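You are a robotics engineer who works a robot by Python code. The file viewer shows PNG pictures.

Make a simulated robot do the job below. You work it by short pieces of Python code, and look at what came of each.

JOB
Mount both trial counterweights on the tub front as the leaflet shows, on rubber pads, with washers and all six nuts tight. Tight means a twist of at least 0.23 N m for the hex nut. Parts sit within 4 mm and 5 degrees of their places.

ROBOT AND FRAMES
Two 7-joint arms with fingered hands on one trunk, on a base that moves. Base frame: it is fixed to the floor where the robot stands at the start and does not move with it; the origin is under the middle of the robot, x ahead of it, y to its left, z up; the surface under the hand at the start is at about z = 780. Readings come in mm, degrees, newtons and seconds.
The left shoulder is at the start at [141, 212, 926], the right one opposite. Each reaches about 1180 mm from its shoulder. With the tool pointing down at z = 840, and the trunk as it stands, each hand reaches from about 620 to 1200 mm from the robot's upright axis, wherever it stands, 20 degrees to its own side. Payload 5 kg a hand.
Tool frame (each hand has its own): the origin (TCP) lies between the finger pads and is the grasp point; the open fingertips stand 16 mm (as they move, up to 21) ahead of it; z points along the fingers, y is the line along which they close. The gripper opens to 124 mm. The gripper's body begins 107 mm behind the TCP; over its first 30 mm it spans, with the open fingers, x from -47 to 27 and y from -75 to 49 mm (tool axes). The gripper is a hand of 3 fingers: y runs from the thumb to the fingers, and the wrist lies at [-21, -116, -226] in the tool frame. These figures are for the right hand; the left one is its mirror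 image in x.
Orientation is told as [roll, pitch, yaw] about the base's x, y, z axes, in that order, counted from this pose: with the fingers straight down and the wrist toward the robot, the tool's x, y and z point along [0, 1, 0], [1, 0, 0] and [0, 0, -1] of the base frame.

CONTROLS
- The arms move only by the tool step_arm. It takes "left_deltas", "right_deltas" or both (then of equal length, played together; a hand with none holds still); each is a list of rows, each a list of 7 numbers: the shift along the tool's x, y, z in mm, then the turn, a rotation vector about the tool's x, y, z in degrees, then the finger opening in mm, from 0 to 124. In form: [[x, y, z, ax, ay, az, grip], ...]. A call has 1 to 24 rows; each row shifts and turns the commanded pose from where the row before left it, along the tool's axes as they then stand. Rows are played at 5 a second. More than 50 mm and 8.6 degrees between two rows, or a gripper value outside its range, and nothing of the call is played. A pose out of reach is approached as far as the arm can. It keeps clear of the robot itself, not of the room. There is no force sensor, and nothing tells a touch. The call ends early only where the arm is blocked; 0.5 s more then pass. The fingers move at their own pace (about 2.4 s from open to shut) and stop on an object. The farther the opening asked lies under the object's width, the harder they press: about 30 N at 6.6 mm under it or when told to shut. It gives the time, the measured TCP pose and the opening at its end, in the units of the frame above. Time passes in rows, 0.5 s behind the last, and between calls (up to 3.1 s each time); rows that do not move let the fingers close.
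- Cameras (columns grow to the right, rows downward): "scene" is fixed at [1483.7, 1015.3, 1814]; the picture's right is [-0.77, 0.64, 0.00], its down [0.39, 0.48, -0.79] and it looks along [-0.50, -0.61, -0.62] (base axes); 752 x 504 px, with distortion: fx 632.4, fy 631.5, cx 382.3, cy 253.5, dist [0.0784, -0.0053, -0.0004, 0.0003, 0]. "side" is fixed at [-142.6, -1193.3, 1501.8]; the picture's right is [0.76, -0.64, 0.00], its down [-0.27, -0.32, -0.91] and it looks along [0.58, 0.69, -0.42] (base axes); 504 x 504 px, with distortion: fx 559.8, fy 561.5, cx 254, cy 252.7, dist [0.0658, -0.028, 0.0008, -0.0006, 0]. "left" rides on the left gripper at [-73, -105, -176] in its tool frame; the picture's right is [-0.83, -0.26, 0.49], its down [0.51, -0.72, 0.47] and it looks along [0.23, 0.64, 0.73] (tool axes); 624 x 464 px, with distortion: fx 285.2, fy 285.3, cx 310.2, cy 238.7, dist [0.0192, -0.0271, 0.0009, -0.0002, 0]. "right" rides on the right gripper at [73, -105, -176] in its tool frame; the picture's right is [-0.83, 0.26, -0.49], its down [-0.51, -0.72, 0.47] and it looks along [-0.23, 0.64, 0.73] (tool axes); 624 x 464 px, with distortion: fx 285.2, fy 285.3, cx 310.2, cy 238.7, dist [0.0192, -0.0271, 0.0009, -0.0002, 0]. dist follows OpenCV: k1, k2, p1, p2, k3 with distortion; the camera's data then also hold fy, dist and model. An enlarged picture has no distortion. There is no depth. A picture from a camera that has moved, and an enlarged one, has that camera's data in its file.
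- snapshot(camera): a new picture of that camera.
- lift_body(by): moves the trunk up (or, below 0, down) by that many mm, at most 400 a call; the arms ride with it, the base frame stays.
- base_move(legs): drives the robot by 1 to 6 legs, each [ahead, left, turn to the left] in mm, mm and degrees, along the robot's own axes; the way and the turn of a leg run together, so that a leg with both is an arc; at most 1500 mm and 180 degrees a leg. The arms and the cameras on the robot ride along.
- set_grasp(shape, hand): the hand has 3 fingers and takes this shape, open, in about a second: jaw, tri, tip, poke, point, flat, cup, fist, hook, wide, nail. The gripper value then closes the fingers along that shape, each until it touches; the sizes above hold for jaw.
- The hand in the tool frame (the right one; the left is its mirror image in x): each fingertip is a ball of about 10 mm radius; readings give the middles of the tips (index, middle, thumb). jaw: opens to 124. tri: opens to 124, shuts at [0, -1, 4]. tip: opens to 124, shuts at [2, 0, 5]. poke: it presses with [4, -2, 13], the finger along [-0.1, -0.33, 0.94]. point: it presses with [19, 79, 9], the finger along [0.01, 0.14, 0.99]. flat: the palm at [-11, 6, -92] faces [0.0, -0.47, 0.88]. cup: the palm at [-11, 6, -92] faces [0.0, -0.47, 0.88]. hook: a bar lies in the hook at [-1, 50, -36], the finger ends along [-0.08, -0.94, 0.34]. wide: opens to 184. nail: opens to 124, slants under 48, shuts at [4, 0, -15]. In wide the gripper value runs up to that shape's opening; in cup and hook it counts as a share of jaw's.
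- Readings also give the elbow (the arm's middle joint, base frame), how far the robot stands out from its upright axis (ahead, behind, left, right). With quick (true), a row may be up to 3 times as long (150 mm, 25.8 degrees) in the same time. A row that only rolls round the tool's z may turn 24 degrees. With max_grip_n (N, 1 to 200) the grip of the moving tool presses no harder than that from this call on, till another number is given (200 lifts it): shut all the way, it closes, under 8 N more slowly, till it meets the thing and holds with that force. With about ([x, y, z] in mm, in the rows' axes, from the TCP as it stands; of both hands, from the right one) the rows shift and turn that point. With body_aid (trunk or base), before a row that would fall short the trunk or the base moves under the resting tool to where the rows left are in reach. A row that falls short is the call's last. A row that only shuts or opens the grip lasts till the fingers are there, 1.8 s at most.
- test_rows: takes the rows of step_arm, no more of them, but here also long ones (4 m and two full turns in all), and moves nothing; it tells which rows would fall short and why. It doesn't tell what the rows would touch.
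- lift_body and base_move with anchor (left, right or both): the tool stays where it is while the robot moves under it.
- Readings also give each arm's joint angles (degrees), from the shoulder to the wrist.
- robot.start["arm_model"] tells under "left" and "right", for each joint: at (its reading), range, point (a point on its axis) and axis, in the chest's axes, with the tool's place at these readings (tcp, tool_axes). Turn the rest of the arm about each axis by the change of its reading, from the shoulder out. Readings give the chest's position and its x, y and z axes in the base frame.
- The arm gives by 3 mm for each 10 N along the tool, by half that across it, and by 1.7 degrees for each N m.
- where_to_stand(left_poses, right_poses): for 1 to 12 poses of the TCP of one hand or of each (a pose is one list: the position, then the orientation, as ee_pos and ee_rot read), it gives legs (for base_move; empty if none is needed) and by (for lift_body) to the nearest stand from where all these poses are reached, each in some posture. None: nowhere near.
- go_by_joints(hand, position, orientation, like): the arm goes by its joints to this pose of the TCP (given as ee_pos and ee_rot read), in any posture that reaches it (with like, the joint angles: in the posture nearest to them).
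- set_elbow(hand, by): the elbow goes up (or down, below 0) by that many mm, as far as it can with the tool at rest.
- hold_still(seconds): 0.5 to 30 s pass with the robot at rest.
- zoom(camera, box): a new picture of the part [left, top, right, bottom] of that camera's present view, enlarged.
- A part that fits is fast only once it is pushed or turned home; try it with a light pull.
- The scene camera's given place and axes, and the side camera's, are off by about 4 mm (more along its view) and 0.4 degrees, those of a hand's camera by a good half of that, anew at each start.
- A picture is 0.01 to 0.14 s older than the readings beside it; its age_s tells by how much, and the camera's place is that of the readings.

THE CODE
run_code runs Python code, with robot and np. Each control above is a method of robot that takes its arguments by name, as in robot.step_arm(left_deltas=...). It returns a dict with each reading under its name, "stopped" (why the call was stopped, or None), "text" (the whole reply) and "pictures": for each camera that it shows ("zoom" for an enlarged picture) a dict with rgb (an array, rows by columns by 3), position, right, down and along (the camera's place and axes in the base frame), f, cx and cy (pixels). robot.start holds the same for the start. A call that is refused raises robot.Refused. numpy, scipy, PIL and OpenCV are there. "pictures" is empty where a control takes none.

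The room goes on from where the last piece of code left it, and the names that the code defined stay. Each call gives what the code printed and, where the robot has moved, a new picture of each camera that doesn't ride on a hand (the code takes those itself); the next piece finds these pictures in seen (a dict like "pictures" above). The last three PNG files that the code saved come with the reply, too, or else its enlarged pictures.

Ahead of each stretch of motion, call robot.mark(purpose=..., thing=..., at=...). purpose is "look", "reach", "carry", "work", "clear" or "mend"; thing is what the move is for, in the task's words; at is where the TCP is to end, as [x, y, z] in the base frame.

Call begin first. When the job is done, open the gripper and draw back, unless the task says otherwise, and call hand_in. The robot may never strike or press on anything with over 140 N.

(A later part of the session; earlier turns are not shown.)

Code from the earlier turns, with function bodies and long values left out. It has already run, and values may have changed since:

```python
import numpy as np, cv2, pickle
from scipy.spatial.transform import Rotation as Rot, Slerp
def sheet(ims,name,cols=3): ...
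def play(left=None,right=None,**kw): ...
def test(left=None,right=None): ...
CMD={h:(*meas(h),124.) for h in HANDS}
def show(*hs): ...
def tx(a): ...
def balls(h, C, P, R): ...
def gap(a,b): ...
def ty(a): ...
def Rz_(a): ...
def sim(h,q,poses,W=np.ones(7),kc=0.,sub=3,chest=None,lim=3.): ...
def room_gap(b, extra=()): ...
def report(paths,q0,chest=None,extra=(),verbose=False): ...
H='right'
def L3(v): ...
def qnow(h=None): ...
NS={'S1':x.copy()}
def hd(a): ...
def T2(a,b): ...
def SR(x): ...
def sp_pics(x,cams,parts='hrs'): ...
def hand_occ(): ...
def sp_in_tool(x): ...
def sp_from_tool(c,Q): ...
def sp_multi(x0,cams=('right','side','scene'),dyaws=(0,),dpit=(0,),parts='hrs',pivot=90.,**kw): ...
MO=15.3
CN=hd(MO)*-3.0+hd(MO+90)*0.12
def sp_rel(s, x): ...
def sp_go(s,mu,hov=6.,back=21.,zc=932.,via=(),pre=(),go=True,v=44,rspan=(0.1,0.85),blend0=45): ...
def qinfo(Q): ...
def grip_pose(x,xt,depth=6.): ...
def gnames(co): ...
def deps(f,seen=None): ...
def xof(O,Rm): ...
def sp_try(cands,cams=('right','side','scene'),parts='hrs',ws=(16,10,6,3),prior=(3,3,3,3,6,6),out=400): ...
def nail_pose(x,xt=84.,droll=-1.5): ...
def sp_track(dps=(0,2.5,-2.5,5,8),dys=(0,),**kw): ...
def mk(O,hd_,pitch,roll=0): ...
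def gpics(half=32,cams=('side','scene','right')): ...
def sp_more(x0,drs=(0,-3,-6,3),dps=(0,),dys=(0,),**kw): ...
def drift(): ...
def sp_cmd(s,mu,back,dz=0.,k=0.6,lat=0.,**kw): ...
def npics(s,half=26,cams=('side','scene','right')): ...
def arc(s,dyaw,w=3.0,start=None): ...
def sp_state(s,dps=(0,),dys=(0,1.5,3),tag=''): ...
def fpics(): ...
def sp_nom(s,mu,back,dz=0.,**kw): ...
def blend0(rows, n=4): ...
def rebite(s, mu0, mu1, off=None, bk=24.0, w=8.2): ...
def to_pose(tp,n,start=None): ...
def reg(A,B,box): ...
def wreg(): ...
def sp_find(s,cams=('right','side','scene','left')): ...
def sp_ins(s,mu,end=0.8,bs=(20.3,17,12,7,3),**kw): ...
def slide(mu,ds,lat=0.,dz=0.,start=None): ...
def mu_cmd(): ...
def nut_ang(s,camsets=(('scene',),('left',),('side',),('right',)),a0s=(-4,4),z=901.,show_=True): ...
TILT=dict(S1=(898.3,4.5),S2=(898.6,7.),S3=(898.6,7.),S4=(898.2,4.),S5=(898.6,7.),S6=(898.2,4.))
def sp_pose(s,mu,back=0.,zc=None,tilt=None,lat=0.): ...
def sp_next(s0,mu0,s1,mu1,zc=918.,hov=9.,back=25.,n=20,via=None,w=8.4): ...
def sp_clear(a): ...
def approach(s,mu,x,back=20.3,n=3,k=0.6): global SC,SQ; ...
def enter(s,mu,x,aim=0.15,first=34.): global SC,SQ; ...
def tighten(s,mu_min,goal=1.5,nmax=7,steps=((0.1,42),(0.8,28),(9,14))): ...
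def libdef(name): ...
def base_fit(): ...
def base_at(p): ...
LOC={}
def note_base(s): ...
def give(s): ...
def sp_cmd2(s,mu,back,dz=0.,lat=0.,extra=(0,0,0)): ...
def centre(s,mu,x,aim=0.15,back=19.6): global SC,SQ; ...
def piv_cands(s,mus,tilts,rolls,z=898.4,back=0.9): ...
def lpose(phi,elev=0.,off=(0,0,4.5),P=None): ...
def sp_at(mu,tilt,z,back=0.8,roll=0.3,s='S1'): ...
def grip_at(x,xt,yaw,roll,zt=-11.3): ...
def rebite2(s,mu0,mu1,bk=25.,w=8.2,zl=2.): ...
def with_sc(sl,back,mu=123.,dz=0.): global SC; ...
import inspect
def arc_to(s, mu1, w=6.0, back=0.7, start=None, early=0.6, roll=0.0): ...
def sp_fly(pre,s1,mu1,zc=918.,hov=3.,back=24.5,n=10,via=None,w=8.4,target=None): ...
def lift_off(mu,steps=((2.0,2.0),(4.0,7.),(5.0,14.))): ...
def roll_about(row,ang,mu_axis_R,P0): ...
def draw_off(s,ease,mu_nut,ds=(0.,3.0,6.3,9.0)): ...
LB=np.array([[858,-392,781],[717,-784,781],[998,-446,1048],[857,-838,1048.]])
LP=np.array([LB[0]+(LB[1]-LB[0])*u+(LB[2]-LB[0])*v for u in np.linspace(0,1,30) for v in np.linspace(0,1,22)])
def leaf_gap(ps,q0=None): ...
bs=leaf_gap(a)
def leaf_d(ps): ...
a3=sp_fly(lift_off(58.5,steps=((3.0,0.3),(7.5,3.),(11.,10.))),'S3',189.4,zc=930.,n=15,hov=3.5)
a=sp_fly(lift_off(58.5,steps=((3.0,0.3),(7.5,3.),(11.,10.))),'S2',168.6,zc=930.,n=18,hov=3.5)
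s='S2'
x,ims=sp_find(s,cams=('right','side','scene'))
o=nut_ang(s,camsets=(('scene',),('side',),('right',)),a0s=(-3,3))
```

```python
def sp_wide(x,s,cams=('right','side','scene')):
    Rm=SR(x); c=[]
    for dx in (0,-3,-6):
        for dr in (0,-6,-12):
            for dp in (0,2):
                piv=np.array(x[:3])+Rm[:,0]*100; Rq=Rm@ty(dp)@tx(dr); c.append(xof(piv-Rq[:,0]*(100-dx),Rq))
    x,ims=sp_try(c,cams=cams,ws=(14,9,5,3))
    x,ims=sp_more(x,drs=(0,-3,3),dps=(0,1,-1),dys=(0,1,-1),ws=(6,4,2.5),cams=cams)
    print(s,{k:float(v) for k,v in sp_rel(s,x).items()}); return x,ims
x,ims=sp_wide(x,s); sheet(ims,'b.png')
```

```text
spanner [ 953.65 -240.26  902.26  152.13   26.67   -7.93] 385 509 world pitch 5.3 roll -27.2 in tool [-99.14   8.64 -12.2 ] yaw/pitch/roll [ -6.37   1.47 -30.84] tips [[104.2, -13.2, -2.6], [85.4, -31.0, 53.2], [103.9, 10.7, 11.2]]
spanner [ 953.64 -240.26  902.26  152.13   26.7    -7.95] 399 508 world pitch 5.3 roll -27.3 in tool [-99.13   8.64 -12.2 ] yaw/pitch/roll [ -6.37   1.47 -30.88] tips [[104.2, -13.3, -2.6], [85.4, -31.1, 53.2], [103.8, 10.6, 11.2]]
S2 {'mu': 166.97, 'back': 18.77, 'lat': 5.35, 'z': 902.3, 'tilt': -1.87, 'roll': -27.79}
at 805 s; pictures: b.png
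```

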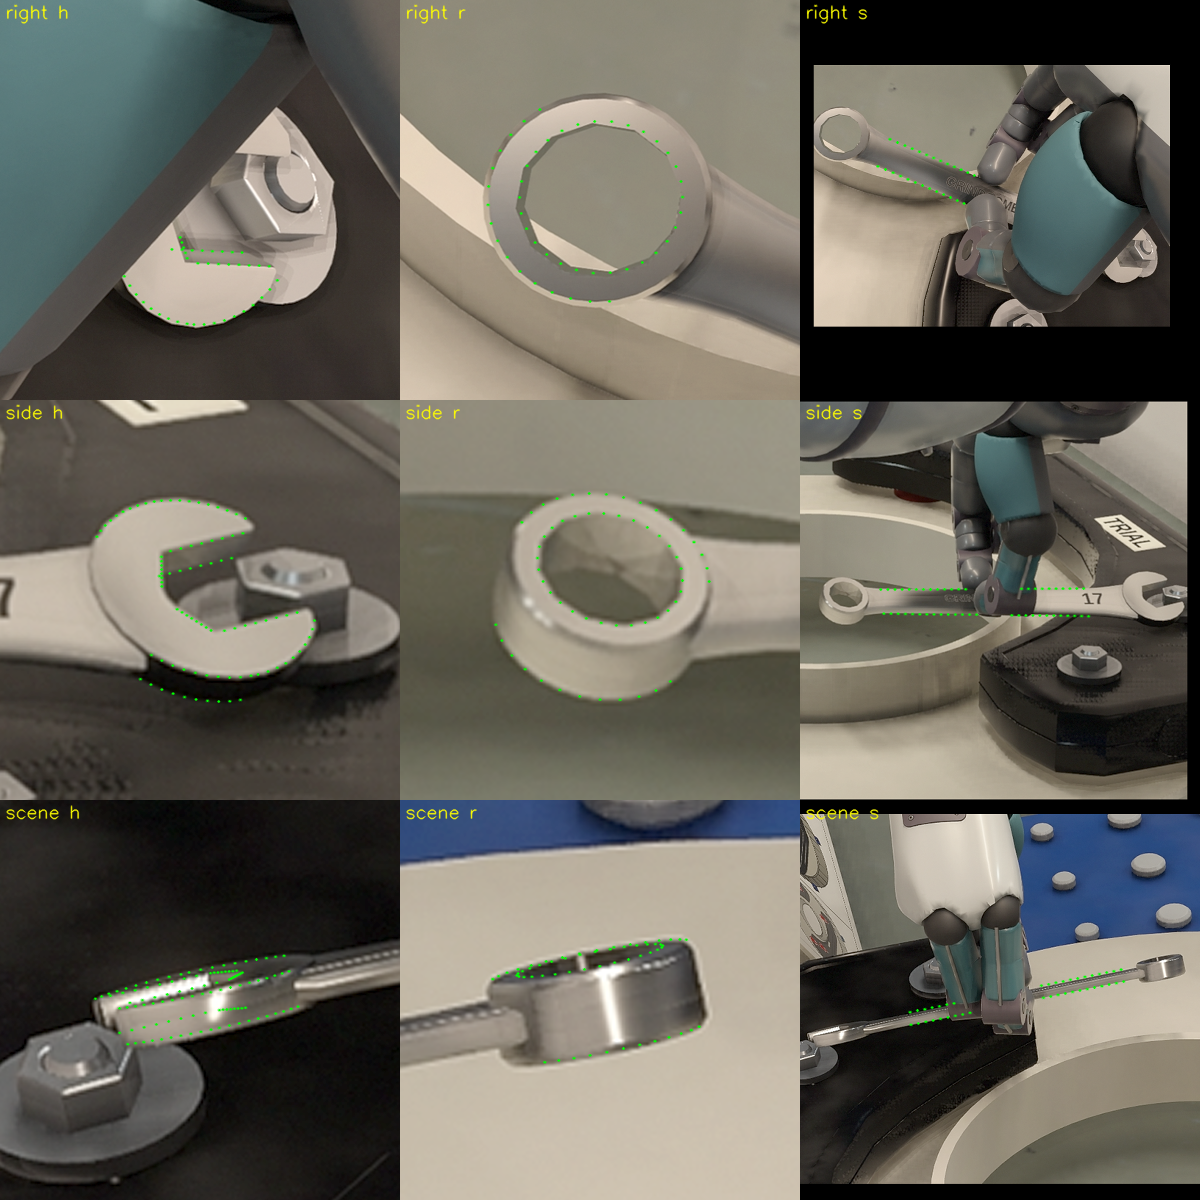

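```python
SC,SQ=sp_in_tool(x); NS['S2'][:2]=(975.8,-240.3); NS['S2'][3]=18.4
def level_rows(s,mu,back,n,bump=3.5,dz=0.3,extra_roll=0.):
    p0,Ra,g=CMD[H]; p1,Rb,_=sp_cmd2(s,mu,back,dz); k=SC+SQ@CN
    if extra_roll: p1,Rb,_=roll_about((p1,Rb,0.),extra_roll,Rb@SQ@hd(MO),p1+Rb@k)
    w_=Rot.from_matrix(Rb@Ra.T).as_rotvec(); h0=p0+Ra@k; h1=p1+Rb@k; o=[]
    for t in np.linspace(0,1,n+1)[1:]:
        u=0.4*t+0.6*(0.5-0.5*np.cos(np.pi*t)); Ru=Rot.from_rotvec(u*w_).as_matrix()@Ra
        h=h0+(h1-h0)*np.array([u,u,u**1.8])+bump*np.sin(np.pi*t**0.55)*hd(mu); o.append((h-Ru@k,Ru,0.))
    return o
JP=np.array([CN+a_*hd(MO)+b_*hd(MO+90)+np.array([0,0,c_]) for a_,b_ in [(-11,8.7),(-11,-8.7),(-10.5,11),(-10.5,-11),(-6,15.5),(-6,-15.5),(0,18),(0,-18),(-5,8.7),(-5,-8.7)] for c_ in (-3.1,3.1)])
def jaw_gap(rows,s):
    out=[]; bs=base_at(CMD[H][0])+np.sum(LOC[s],0)/(len(LOC[s])+1)
    for q in rows:
        W=q[0]+bs+(SC+JP@SQ.T)@q[1].T; r_=np.hypot(*(W[:,:2]-NS[s][:2]).T)
        dn=np.maximum(r_-9.8,W[:,2]-901.2).min(); dw=np.maximum(r_-19,W[:,2]-893.2).min(); out.append((round(dn,1),round(dw,1),round(W[:,2].min(),1)))
    return np.array(out).tolist()
a=level_rows(s,168.4,21.0,6,extra_roll=1.0)
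print(jaw_gap([CMD[H]]+a,s)); print(test(right=a)[:30],report({H:a},{H:qnow(H)})); print(sp_clear(a))
p,R,g=a[-1]; print('index',p+R@np.array([5.9,9.7,-14.1]),'knuckle',p+R@np.array([6,33,-24]),'thumb',p+R@np.array([2.5,-17.7,-13.7]))
c=[sp_cmd2('S2',168.4,b_) for b_ in (12,1)]+[sp_cmd2('S2',m_,0.8) for m_ in np.linspace(168.4,110,10)]
print(report({H:a+c},{H:qnow(H)}))
```

```text
[[2.7, 1.3, 892.1], [2.9, 2.7, 892.8], [3.5, 2.9, 893.8], [4.0, 2.9, 894.8], [3.4, 2.6, 895.6], [3.4, 2.3, 895.5], [3.1, 1.6, 894.8]]
every row is in reach
right fi  | right margin 31 (j6) room 164 dq 4.1 err 0.0 end [115, 33, -95, 58, 96, -83, -51]
[(0, 'S2', 1, 16, 898.3), (1, 'S2', 1, 16, 898.3), (2, 'S2', 1, 16, 898.1), (3, 'S2', 1, 16, 897.6), (4, 'S2', 1, 16, 897.0), (5, 'S2', 0, 9, 896.0)]
index [ 865.37 -176.54  907.53] knuckle [ 878.71 -155.56  902.76] thumb [ 856.3  -198.05  922.27]
 | right margin 27 (j4) room 164 dq 6.4 err 0.0 end [114, 16, -95, 29, 97, -80, -5]
at 805 s; pictures: scene, side
```

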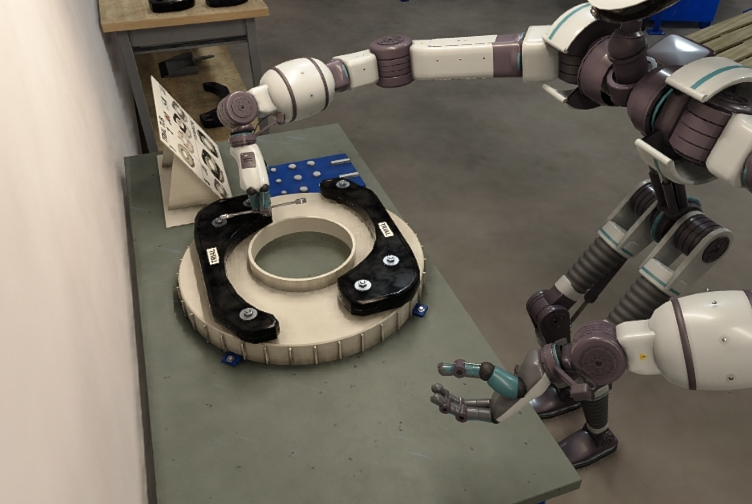

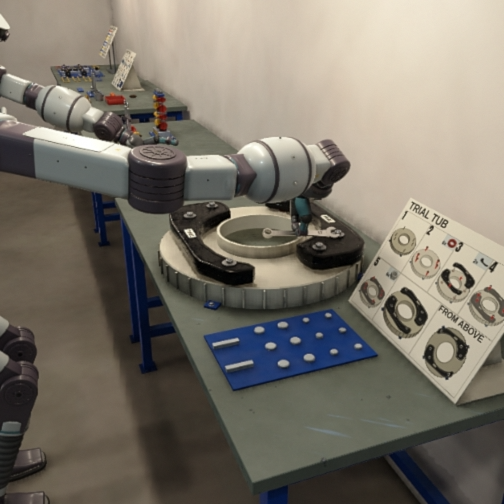

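```python
a=level_rows(s,168.4,20.6,6,extra_roll=1.0)
robot.mark(purpose='carry',thing='spanner',at=L3(a[-1][0]))
play(right=a); show(H); note_base(s)
x,ims=sp_find(s,cams=('right','side','scene')); print(np.round(give(s),2), mu_cmd())
o=nut_ang(s,camsets=(('scene',),('side',),('right',)),a0s=(-3,3))
sheet(ims[:1]+ims[3:4]+ims[6:7]+gpics()+o[:3],'b.png')
```

```text
right p [ 860.3 -192.3  900.1] rpy [ 4.2 34.  59.2] dp [-1.32  0.7  -0.79] dr [0.   0.37 0.12] g 2.9 tips [[5.9, 9.7, -14.1], [-12.8, -1.7, -71.6], [3.7, -16.9, -15.2]] q [115, 33, -95, 58, 96, -84, -51] elb [468.0, -199.0, 1204.0]
stop 305 t 806.6 chest [196.0, 358.6, 1238.2] base [142.7, 379.4, -18.7]
spanner [ 951.78 -235.92  899.4   153.24   -3.27    7.6 ] 375 485 world pitch 5.3 roll 6.3 in tool [-100.28    8.2   -11.94] yaw/pitch/roll [ -6.1    1.85 -27.22] tips [[105.3, -13.9, -0.9], [86.1, -28.0, 55.8], [105.9, 9.3, 12.3]]
spanner [ 951.86 -235.68  899.45  153.29   -3.05    7.49] 398 487 world pitch 5.3 roll 6.1 in tool [-100.21    8.37  -12.11] yaw/pitch/roll [ -6.15   1.88 -27.46] tips [[105.2, -13.8, -1.0], [86.0, -28.1, 55.6], [105.9, 9.4, 12.3]]
S2 {'mu': 168.33, 'back': 21.4, 'lat': 0.44, 'z': 899.1, 'tilt': 6.73, 'roll': 4.46}
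[0.04 1.15 0.37] 168.2348544220762
(('scene',), [975.68, -240.47, 901.03, 18.61, -3.05, -0.01], array([-122.64,   14.2 ,  -19.6 ]))
(('scene',), [975.68, -240.47, 901.03, 18.75, -2.99, -0.02], array([-122.64,   14.2 ,  -19.6 ]))
(('side',), [976.16, -240.06, 901.17, 15.7, 0.03, -3.06], array([-122.8 ,   14.62,  -20.07]))
(('side',), [976.16, -240.05, 901.17, 16.23, 0.03, -3.03], array([-122.8 ,   14.62,  -20.07]))
(('right',), [973.52, -237.84, 904.17, 18.05, 0.01, -0.03], array([-119.21,   13.4 ,  -22.61]))
(('right',), [976.08, -239.34, 901.05, 18.69, -8.89, -0.05], array([-122.35,   15.16,  -20.26]))
at 807 s; pictures: scene, side, b.png
```

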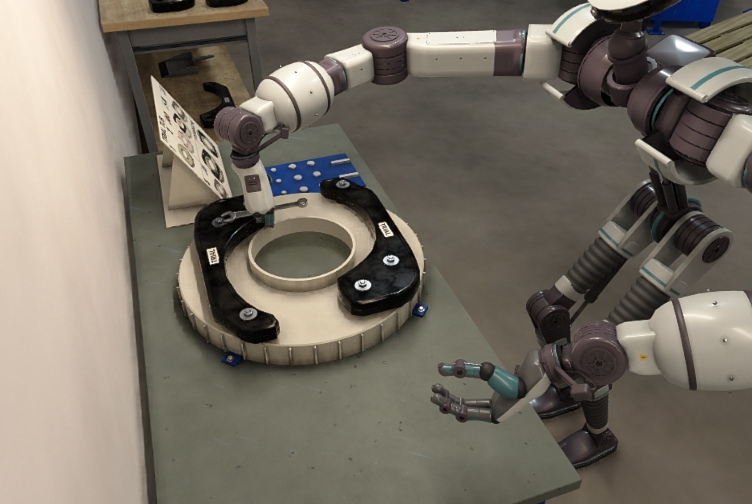

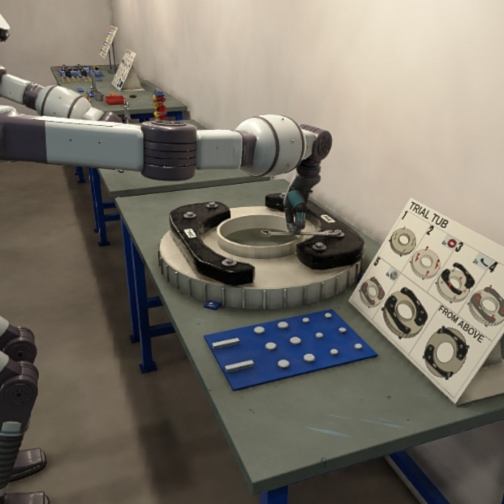

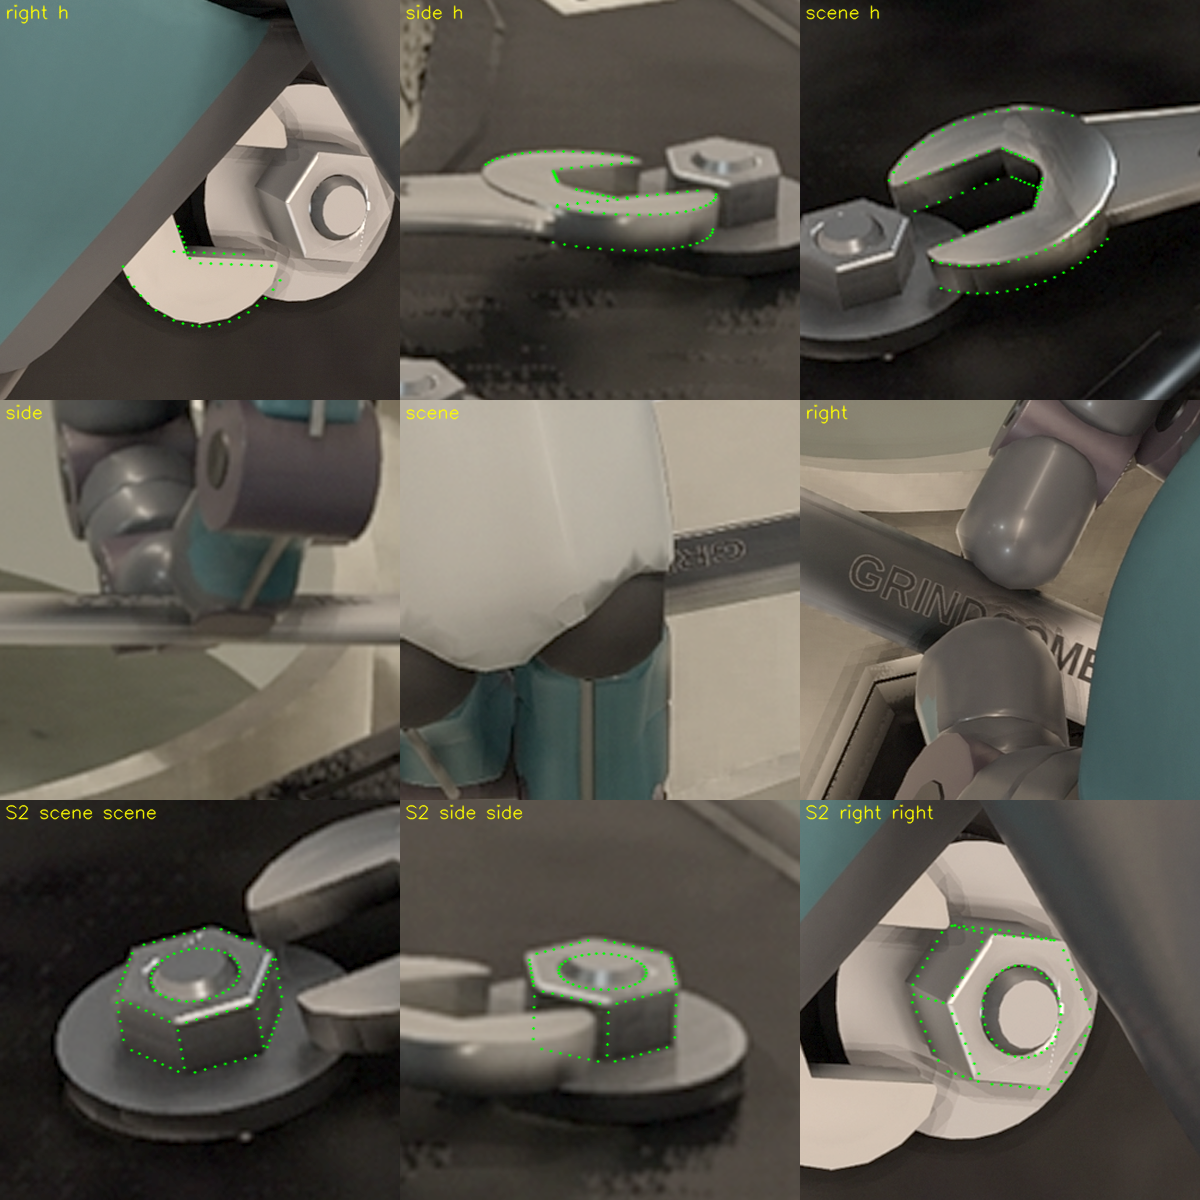

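```python
SC,SQ=sp_in_tool(x); r=sp_rel(s,x); mu=168.4
p,R,g=CMD[H]; head=p+R@(SC+SQ@CN); axm=R@SQ@hd(MO)
st=roll_about(CMD[H],-4.2,axm,head)
d=r['back']-12.8; g0=give(s)
a=slide(mu,(d*0.12,d*0.38,d*0.72,d),lat=0.1-r['lat'],dz=-0.3,start=st)
robot.mark(purpose='work',thing='hex nut',at=L3(a[-1][0])); play(right=a); show(H)
x,ims=sp_find(s,cams=('right','side','scene')); print('give',np.round(g0,2),np.round(give(s),2))
sheet(ims[:1]+ims[3:4]+ims[6:7]+npics(s,half=20),'b.png')
```

```text
right p [ 869.1 -192.8  900.4] rpy [ 5.6 30.  59.6] dp [-1.41  0.87 -2.03] dr [0.02 0.18 0.25] g 3.5 tips [[6.4, 10.2, -13.8], [-12.8, -1.7, -71.6], [3.7, -16.9, -15.2]] q [114, 32, -94, 54, 99, -83, -54] elb [472.0, -194.0, 1201.0]
stop 306 t 807.8 chest [196.0, 360.6, 1240.6] base [142.7, 379.4, -18.7]
spanner [ 959.26 -236.34  899.13  152.63   -1.      7.53] 391 515 world pitch 6.2 roll 4.3 in tool [-99.01   7.7  -12.67] yaw/pitch/roll [ -5.55   1.57 -25.14] tips [[104.6, -13.2, -1.8], [85.1, -25.1, 55.9], [104.5, 10.9, 11.1]]
spanner [ 959.29 -236.3   899.02  152.64   -0.91    7.53] 431 513 world pitch 6.3 roll 4.3 in tool [-99.03   7.8  -12.6 ] yaw/pitch/roll [ -5.58   1.55 -25.21] tips [[104.6, -13.2, -1.7], [85.1, -25.1, 55.9], [104.5, 10.9, 11.1]]
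S2 {'mu': 167.78, 'back': 14.01, 'lat': -0.29, 'z': 898.65, 'tilt': 7.17, 'roll': 2.46}
give [0.04 1.15 0.37] [-0.03  1.29 -0.85]
at 808 s; pictures: scene, side, b.png
```

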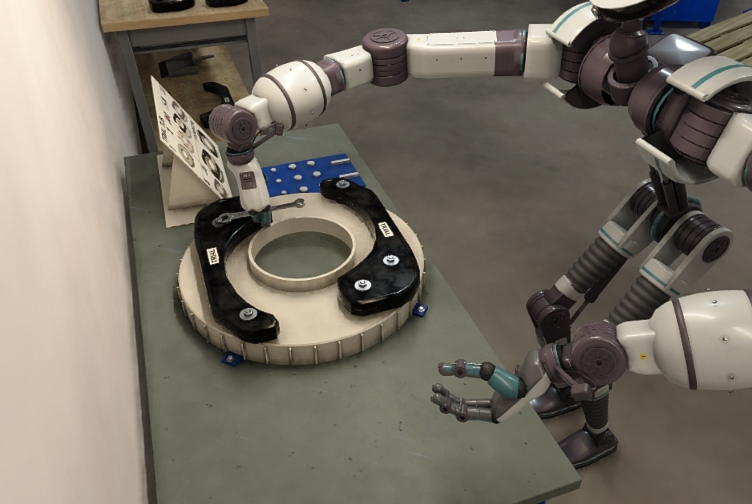

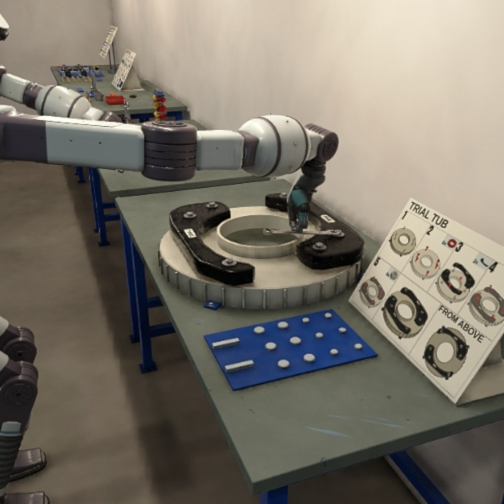

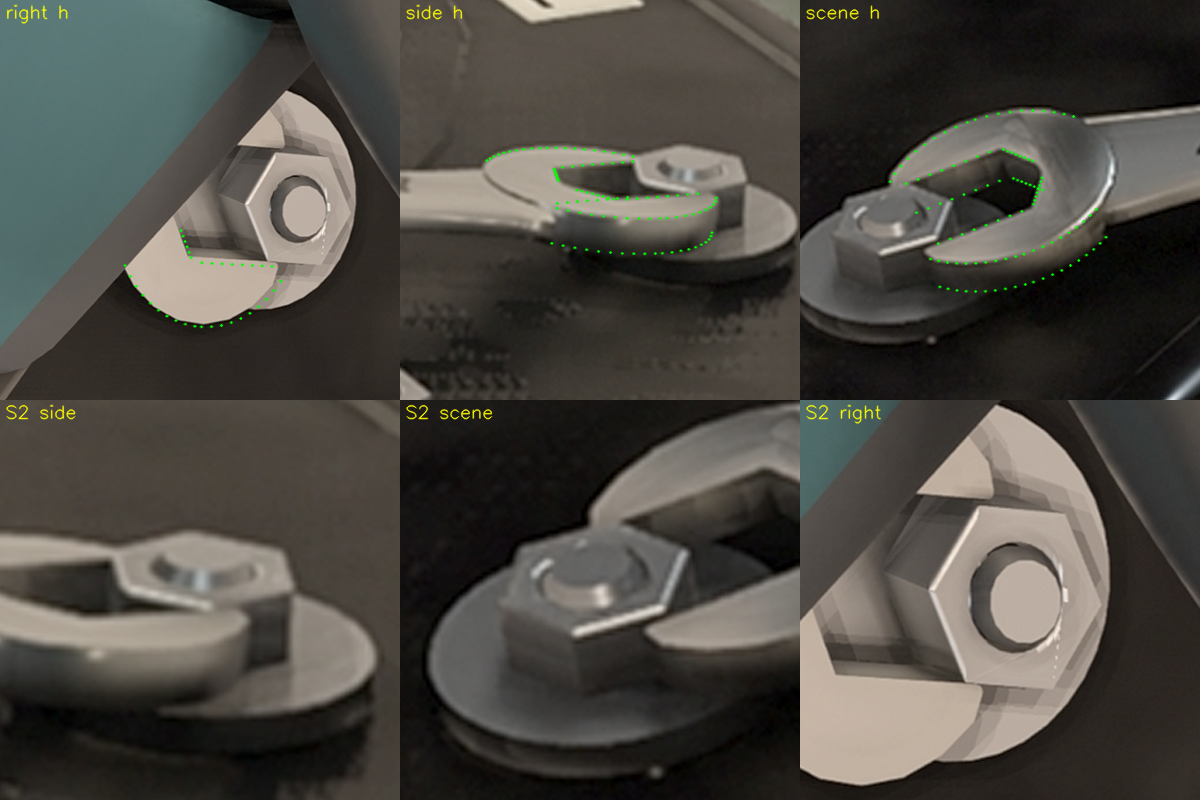

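```python
SC,SQ=sp_in_tool(x); r=sp_rel(s,x); d=r['back']-1.0
p,R,g=CMD[H]; head=p+R@(SC+SQ@CN); axm=R@SQ@hd(MO)
st=roll_about(CMD[H],-2.0,axm,head)
a=slide(mu,(d*0.22,d*0.55,d*0.85,d),start=st)
def swing_roll(s,start,dyaw,droll,w=6.3,xg=104.,r0=0.,r1=1.):
    p,R,g=start; T=p+R@(SC+SQ@np.array([xg,3.,0])); ax=R@SQ@np.array([1.,0,0]); c0=np.r_[NS[s][:2],0]
    n=max(3,int(np.ceil(np.hypot(dyaw,droll)/w))+1); us=np.linspace(0,1,n+1)[1:]; us=0.5*us+0.5*(0.5-0.5*np.cos(np.pi*us)); b=[]
    for u in us:
        q=roll_about(start,droll*np.clip((u-r0)/(r1-r0),0,1),ax,T); Rz=Rz_(dyaw*u); b.append((c0+Rz@(q[0]-c0),Rz@q[1],g))
    return b
for dy in (-50,-70,-90,-110,-125):
    for dr in (-8,-16,-24):
        b=swing_roll(s,a[-1],dy,dr); print(168+dy,dr,report({H:a+b},{H:qnow(H)}))
```

```text
118 -8  | right margin 31 (j6) room 182 dq 6.7 err 0.0 end [114, 30, -93, 52, 97, -68, -4]
118 -16  | right margin 31 (j6) room 175 dq 7.1 err 0.0 end [112, 35, -91, 60, 96, -59, -1]
118 -24  | right margin 31 (j6) room 164 dq 7.4 err 0.0 end [111, 40, -90, 67, 94, -51, 2]
98 -8  | right margin 31 (j6) room 183 dq 7.2 err 0.0 end [115, 26, -95, 47, 94, -65, 16]
98 -16  | right margin 31 (j6) room 178 dq 7.9 err 0.0 end [114, 32, -96, 58, 88, -57, 24]
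98 -24  | right margin 31 (j6) room 169 dq 8.8 err 0.0 end [114, 36, -96, 66, 81, -49, 31]
78 -8  | right margin 31 (j6) room 183 dq 7.4 err 0.0 end [115, 22, -98, 39, 91, -65, 35]
78 -16  | right margin 31 (j6) room 181 dq 8.4 err 0.0 end [116, 27, -99, 52, 83, -58, 46]
78 -24  | right margin 31 (j6) room 169 dq 9.6 err 0.0 end [116, 31, -100, 61, 72, -52, 57]
58 -8  | right margin 23 (j4) room 178 dq 7.4 err 0.0 end [115, 14, -100, 26, 90, -67, 49]
58 -16  | right margin 31 (j6) room 181 dq 8.5 err 0.0 end [116, 21, -102, 42, 80, -62, 63]
58 -24  | right margin 31 (j6) room 169 dq 9.8 err 0.0 end [117, 25, -104, 52, 69, -59, 75]
43 -8  | right margin 8 (j4) room 168 dq 7.5 err 5.1 end [114, 7, -108, 11, 97, -68, 57]
43 -16  | right margin 27 (j4) room 179 dq 8.1 err 0.0 end [116, 15, -104, 30, 80, -65, 72]
43 -24  | right margin 31 (j6) room 169 dq 9.3 err 0.0 end [117, 18, -106, 41, 70, -64, 84]
at 808 s; pictures: none, as the robot has not moved
```

```python
b=swing_roll(s,a[-1],-34,-4,w=6.,r0=0.3)
robot.mark(purpose='work',thing='hex nut',at=L3(b[-1][0])); play(right=a+b); show(H)
x,ims=sp_find(s,cams=('right','side','scene')); print('give',np.round(give(s),2),mu_cmd())
sheet(ims[:1]+ims[3:4]+ims[6:7]+gpics(),'b.png')
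```

```text
right p [ 924.1 -150.6  901.4] rpy [ 6.4 24.2 25.3] dp [-0.48  1.01 -1.88] dr [-0.02  0.15  0.3 ] g 3.5 tips [[6.5, 11.3, -14.0], [-12.8, -1.7, -71.6], [2.4, -17.0, -15.4]] q [113, 29, -92, 50, 100, -75, -22] elb [490.0, -181.0, 1193.0]
stop 307 t 810.5 chest [197.2, 359.3, 1239.2] base [142.7, 379.4, -18.7]
spanner [ 973.98 -237.24  898.61  118.36    4.97    4.79] 362 470 world pitch 6.6 roll 1.8 in tool [-98.95   8.49 -11.85] yaw/pitch/roll [ -5.42   1.51 -21.83] tips [[104.6, -13.7, -0.2], [85.1, -21.1, 58.3], [103.2, 12.4, 11.7]]
spanner [ 974.01 -237.2   898.6   118.37    4.99    4.77] 381 469 world pitch 6.7 roll 1.8 in tool [-98.93   8.54 -11.86] yaw/pitch/roll [ -5.43   1.5  -21.85] tips [[104.6, -13.6, -0.2], [85.1, -21.1, 58.3], [103.2, 12.4, 11.7]]
S2 {'mu': 133.67, 'back': 0.5, 'lat': -0.72, 'z': 898.24, 'tilt': 6.9, 'roll': 0.01}
give [-0.19  0.54 -0.55] 133.5106400879658
at 810 s; pictures: scene, side, b.png
```

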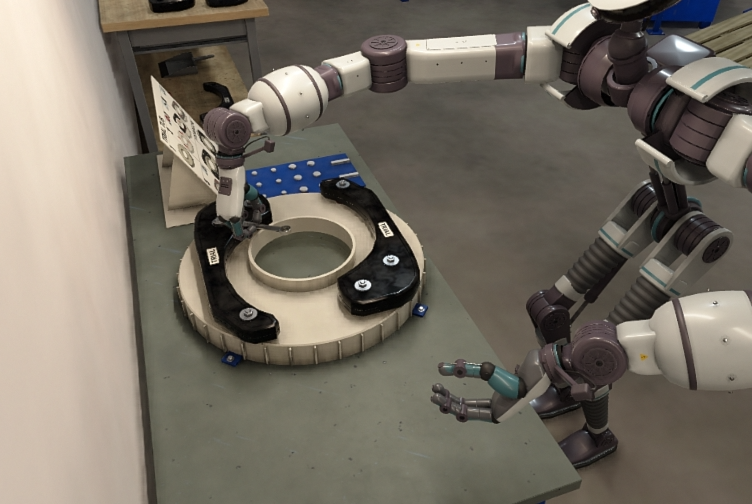

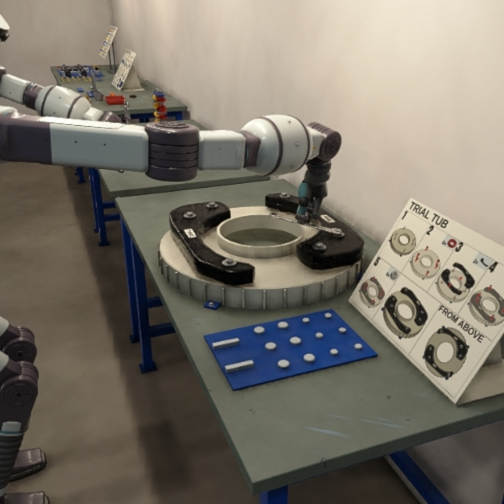

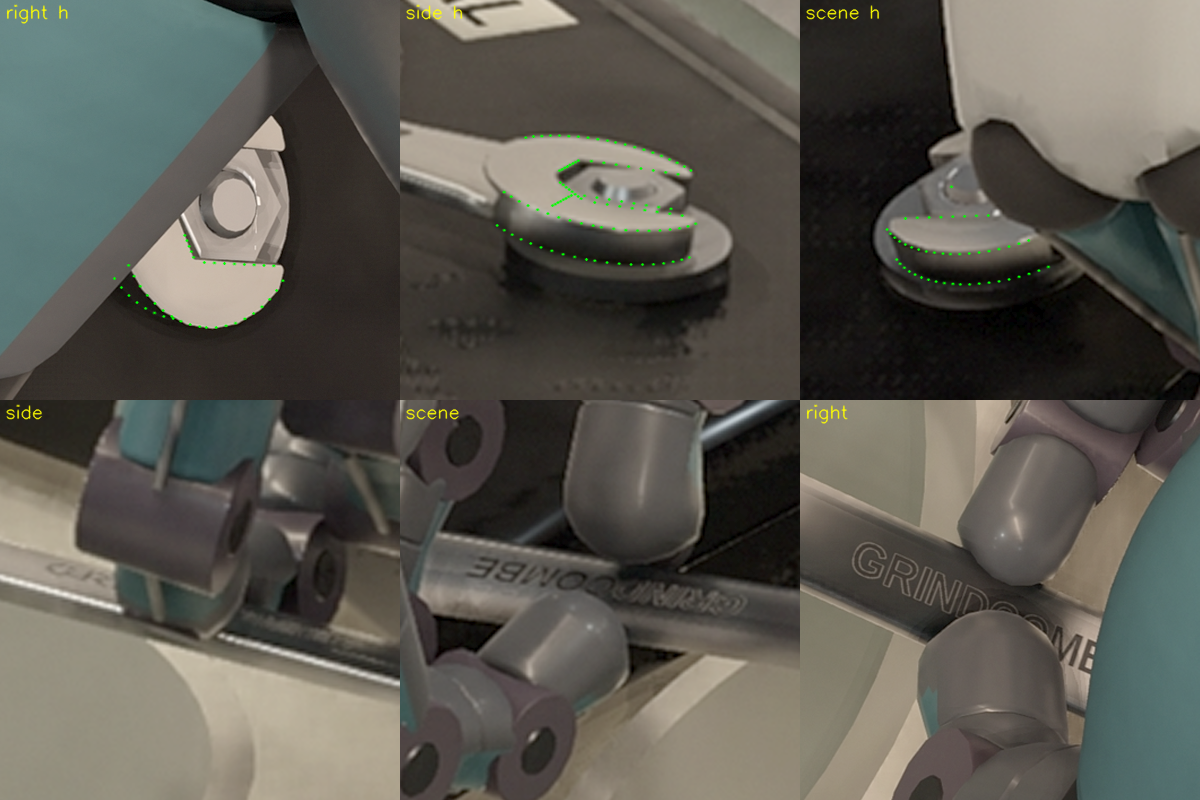

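```python
def turn(s,dyaw,droll,w=6.3):
    global SC,SQ
    b=swing_roll(s,CMD[H],dyaw,droll,w=w,xg=-SC[0]+5); tt=test(right=b)
    if 'every row' not in tt: print(tt[:300]); return None
    robot.mark(purpose='work',thing='hex nut',at=L3(b[-1][0])); play(right=b); show(H)
    # carry the expected in-hand roll along
    k=np.array([-SC[0]+5,3.,0]); T=SC+SQ@k; SQ=SQ@tx(-droll); SC=T-SQ@k
    x,ims=sp_find(s,cams=('right','side','scene')); r=sp_rel(s,x); print('give',np.round(give(s),2),'mu cmd %.2f lag %.2f'%(mu_cmd(),r['mu']-mu_cmd()))
    sheet(ims[:1]+ims[3:4]+ims[6:7]+gpics(),'b.png'); return x
SC,SQ=sp_in_tool(x); note_base(s)
x=turn(s,-42,-6)
```

```text
right p [ 997.  -138.8  902.3] rpy [  6.4  17.9 -17.6] dp [-0.97  1.59 -1.06] dr [-0.29 -0.07  0.04] g 3.8 tips [[6.2, 12.1, -12.7], [-12.8, -1.7, -71.6], [2.4, -17.0, -15.4]] q [115, 27, -96, 50, 90, -63, 25] elb [504.0, -162.0, 1200.0]
stop 308 t 812.6 chest [195.9, 359.9, 1239.0] base [142.7, 379.4, -18.7]
spanner [ 976.12 -236.59  898.58   76.77    6.97    0.85] 339 428 world pitch 6.6 roll 2.4 in tool [-99.01  10.38 -10.65] yaw/pitch/roll [ -6.07   1.44 -14.91] tips [[104.3, -13.6, 1.2], [85.4, -13.4, 61.8], [103.6, 14.1, 11.3]]
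spanner [ 976.12 -236.58  898.61   76.77    6.97    0.84] 348 427 world pitch 6.6 roll 2.4 in tool [-99.    10.36 -10.67] yaw/pitch/roll [ -6.07   1.44 -14.93] tips [[104.3, -13.6, 1.2], [85.4, -13.4, 61.7], [103.6, 14.0, 11.3]]
S2 {'mu': 92.04, 'back': 0.72, 'lat': -0.33, 'z': 898.25, 'tilt': 6.99, 'roll': 0.58}
give [0.69 0.65 0.57] mu cmd 91.38 lag 0.66
at 813 s; pictures: scene, side, b.png
```

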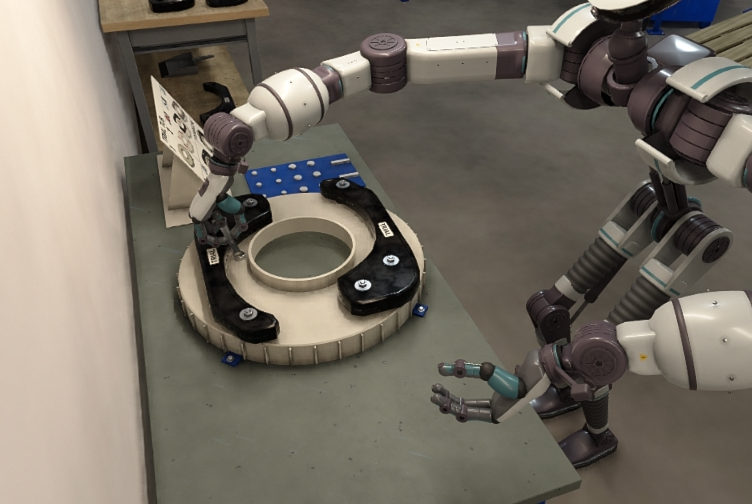

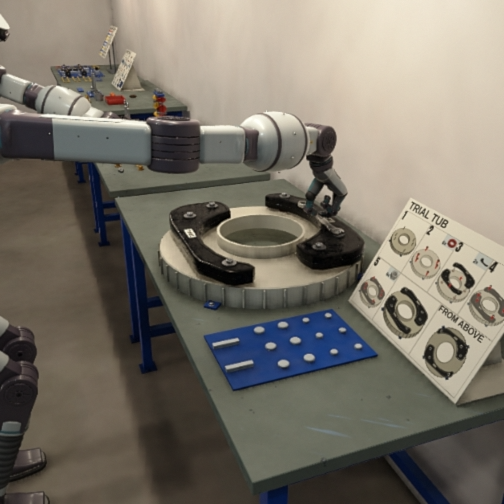

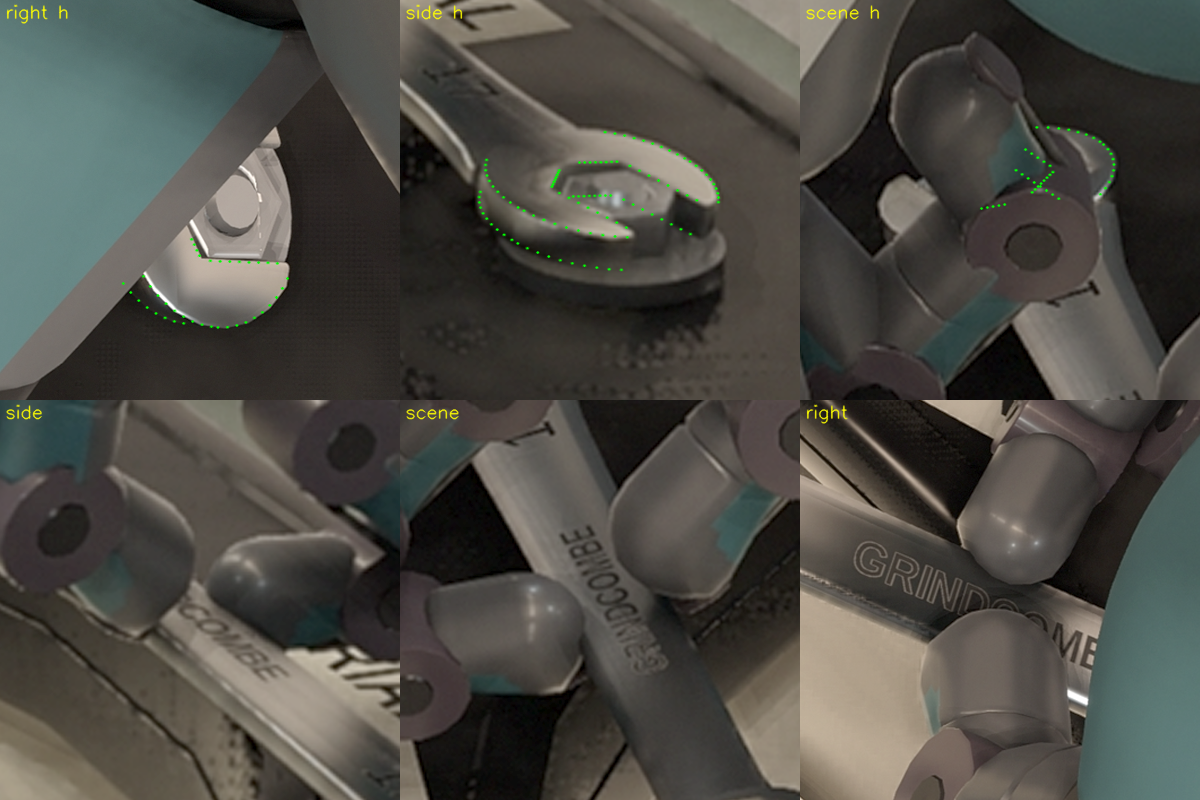

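```python
x=turn(s,-22,-2.5,w=5.)
```

```text
right p [1033.  -155.2  901.9] rpy [  6.8  15.5 -39.7] dp [-1.15  1.03 -1.46] dr [-0.13 -0.11  0.12] g 3.4 tips [[6.2, 12.1, -12.7], [-12.8, -1.7, -71.6], [2.4, -17.0, -15.4]] q [115, 23, -99, 44, 84, -62, 49] elb [526.0, -138.0, 1210.0]
stop 309 t 814.4 chest [195.2, 359.8, 1242.9] base [142.7, 379.4, -18.7]
spanner [ 976.85 -237.85  898.69   54.73    5.72   -2.47] 267 358 world pitch 6.1 roll 1.3 in tool [-98.84  10.18 -11.3 ] yaw/pitch/roll [ -5.83   2.08 -13.62] tips [[104.2, -13.4, 2.1], [84.6, -11.8, 62.4], [103.3, 14.5, 11.5]]
spanner [ 976.85 -237.87  898.66   54.71    5.56   -2.77] 290 358 world pitch 6.1 roll 0.9 in tool [-98.86  10.2  -11.29] yaw/pitch/roll [ -5.84   2.05 -13.95] tips [[104.2, -13.5, 2.0], [84.6, -12.2, 62.3], [103.3, 14.4, 11.6]]
S2 {'mu': 70.05, 'back': -0.34, 'lat': -0.04, 'z': 898.34, 'tilt': 6.17, 'roll': -0.7}
give [ 0.68 -0.34  0.23] mu cmd 69.38 lag 0.67
at 814 s; pictures: scene, side, b.png
```

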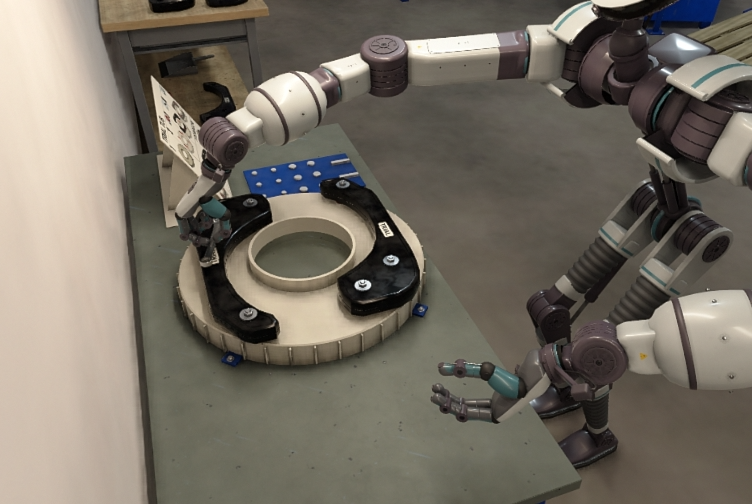

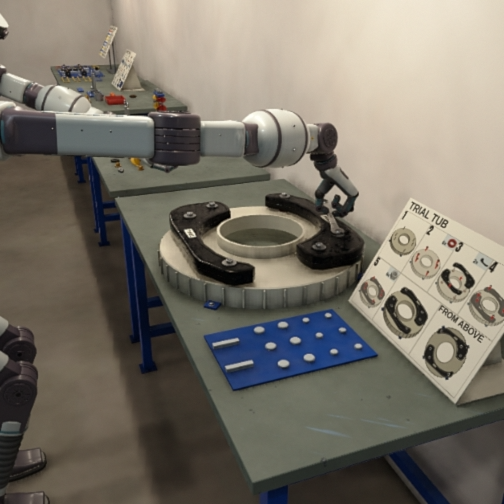

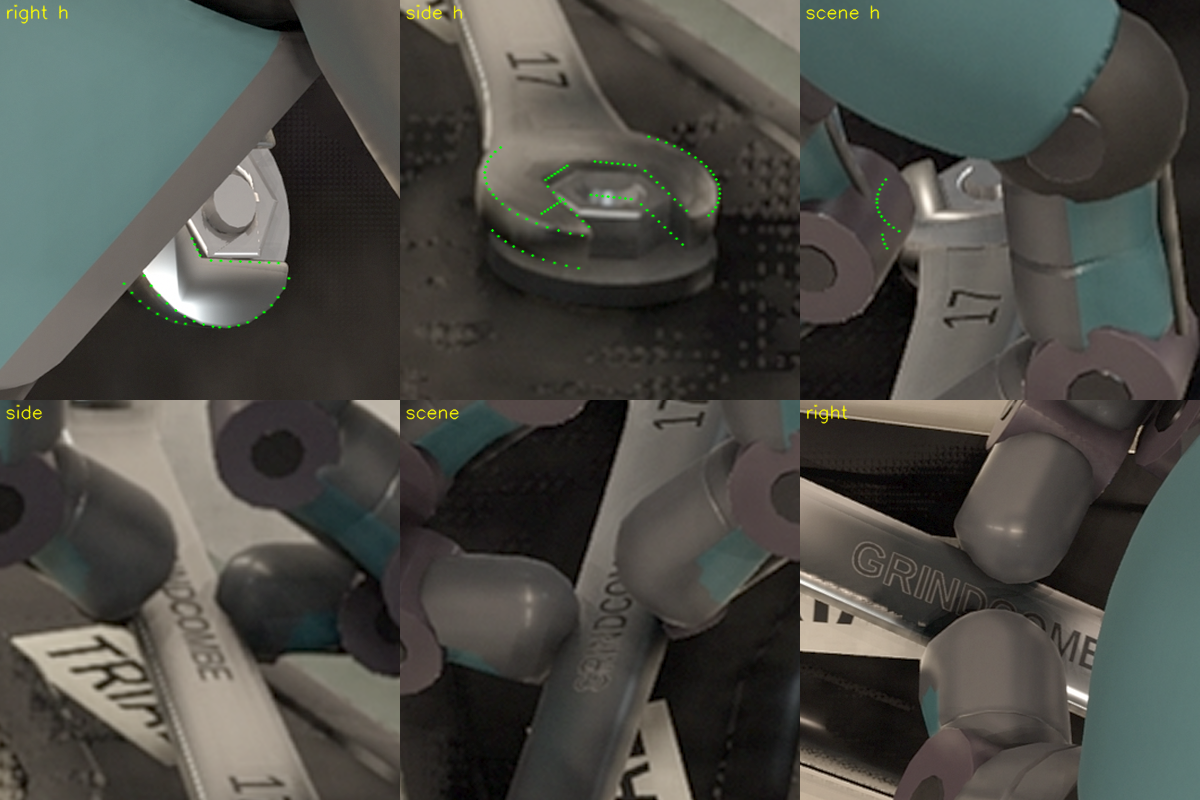

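```python
x=turn(s,-20,-3.5,w=5.)
```

```text
right p [1059.  -178.9  902. ] rpy [  7.  12. -60.] dp [-0.67  2.75 -1.46] dr [-0.19  0.03  0.18] g 2.9 tips [[6.9, 11.6, -13.3], [-12.8, -1.7, -71.6], [2.4, -17.0, -15.4]] q [116, 18, -103, 37, 79, -64, 69] elb [548.0, -105.0, 1208.0]
stop 310 t 816.0 chest [196.4, 360.5, 1241.9] base [142.7, 379.4, -18.7]
spanner [ 978.45 -237.44  898.24   35.45    5.84   -3.91] 307 407 world pitch 6.6 roll 2.5 in tool [-98.48  11.01 -10.55] yaw/pitch/roll [-6.55  1.62 -8.83] tips [[104.5, -13.3, 3.7], [84.8, -6.8, 63.2], [103.2, 15.0, 10.2]]
spanner [ 978.43 -237.45  898.29   35.44    5.79   -3.92] 317 410 world pitch 6.5 roll 2.4 in tool [-98.5  11.  -10.6] yaw/pitch/roll [-6.54  1.64 -8.88] tips [[104.5, -13.3, 3.7], [84.8, -6.8, 63.2], [103.3, 14.9, 10.2]]
S2 {'mu': 50.7, 'back': 0.89, 'lat': -0.11, 'z': 897.93, 'tilt': 6.96, 'roll': 0.63}
give [1.62 0.75 0.25] mu cmd 49.38 lag 1.32
at 816 s; pictures: scene, side, b.png
```

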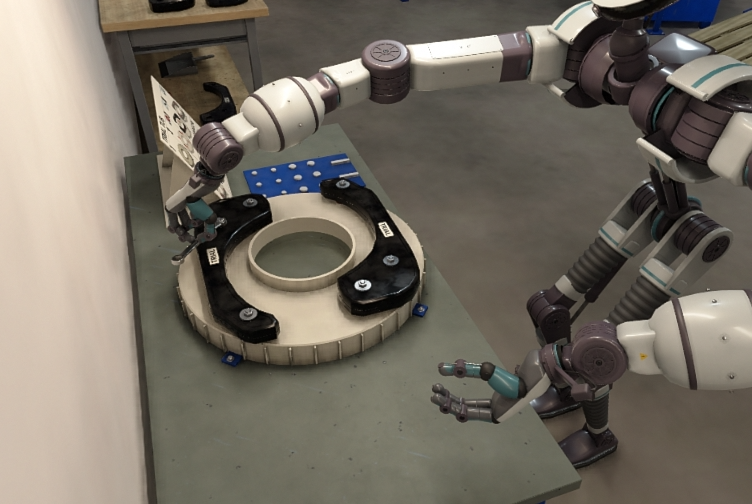

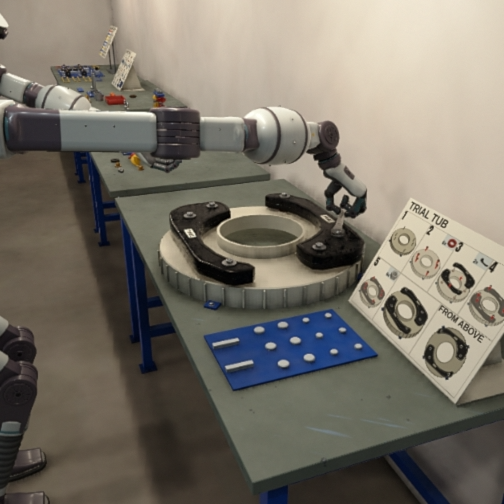

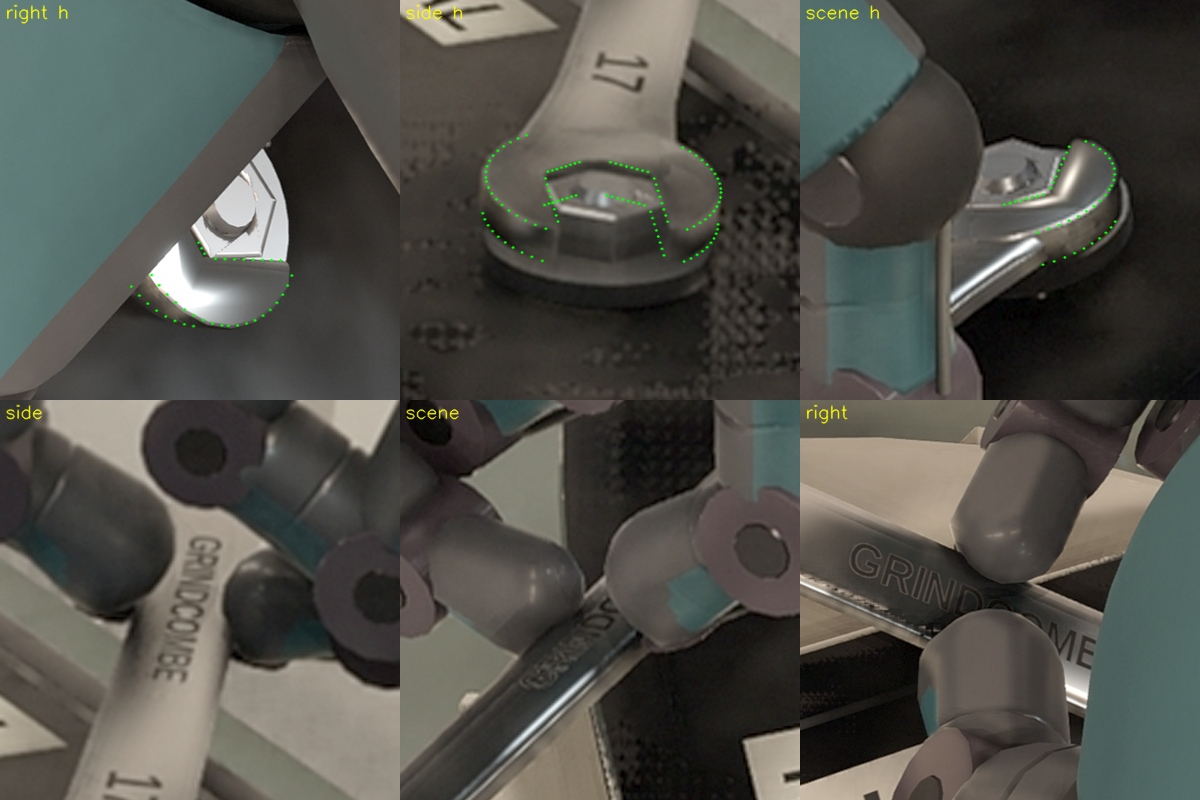

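```python
x=turn(s,-10,-2.0,w=3.5)
```

```text
right p [1069.  -194.3  901.2] rpy [  7.   10.2 -70.3] dp [ 0.31  3.07 -2.35] dr [-0.07  0.25  0.12] g 2.7 tips [[7.0, 11.9, -12.0], [-12.8, -1.7, -71.6], [2.4, -17.0, -15.4]] q [115, 14, -104, 30, 77, -66, 77] elb [566.0, -77.0, 1207.0]
stop 311 t 817.1 chest [196.6, 360.5, 1241.9] base [142.7, 379.4, -18.7]
spanner [ 979.23 -237.72  897.14   25.7     7.2    -3.69] 290 440 world pitch 6.4 roll 4.9 in tool [-98.69  11.14  -9.99] yaw/pitch/roll [-6.75  1.63 -4.61] tips [[104.8, -13.5, 4.0], [85.0, -2.3, 64.1], [103.5, 15.4, 9.6]]
spanner [ 979.21 -237.56  896.97   25.7     8.08   -3.35] 300 429 world pitch 6.5 roll 5.8 in tool [-98.67  11.02  -9.79] yaw/pitch/roll [-6.71  1.55 -3.67] tips [[104.8, -13.5, 4.2], [85.1, -1.3, 64.2], [103.5, 15.5, 9.4]]
S2 {'mu': 40.74, 'back': 1.4, 'lat': -0.03, 'z': 896.57, 'tilt': 7.82, 'roll': 3.88}
give [ 1.58  1.43 -0.63] mu cmd 39.38 lag 1.36
at 817 s; pictures: scene, side, b.png
```

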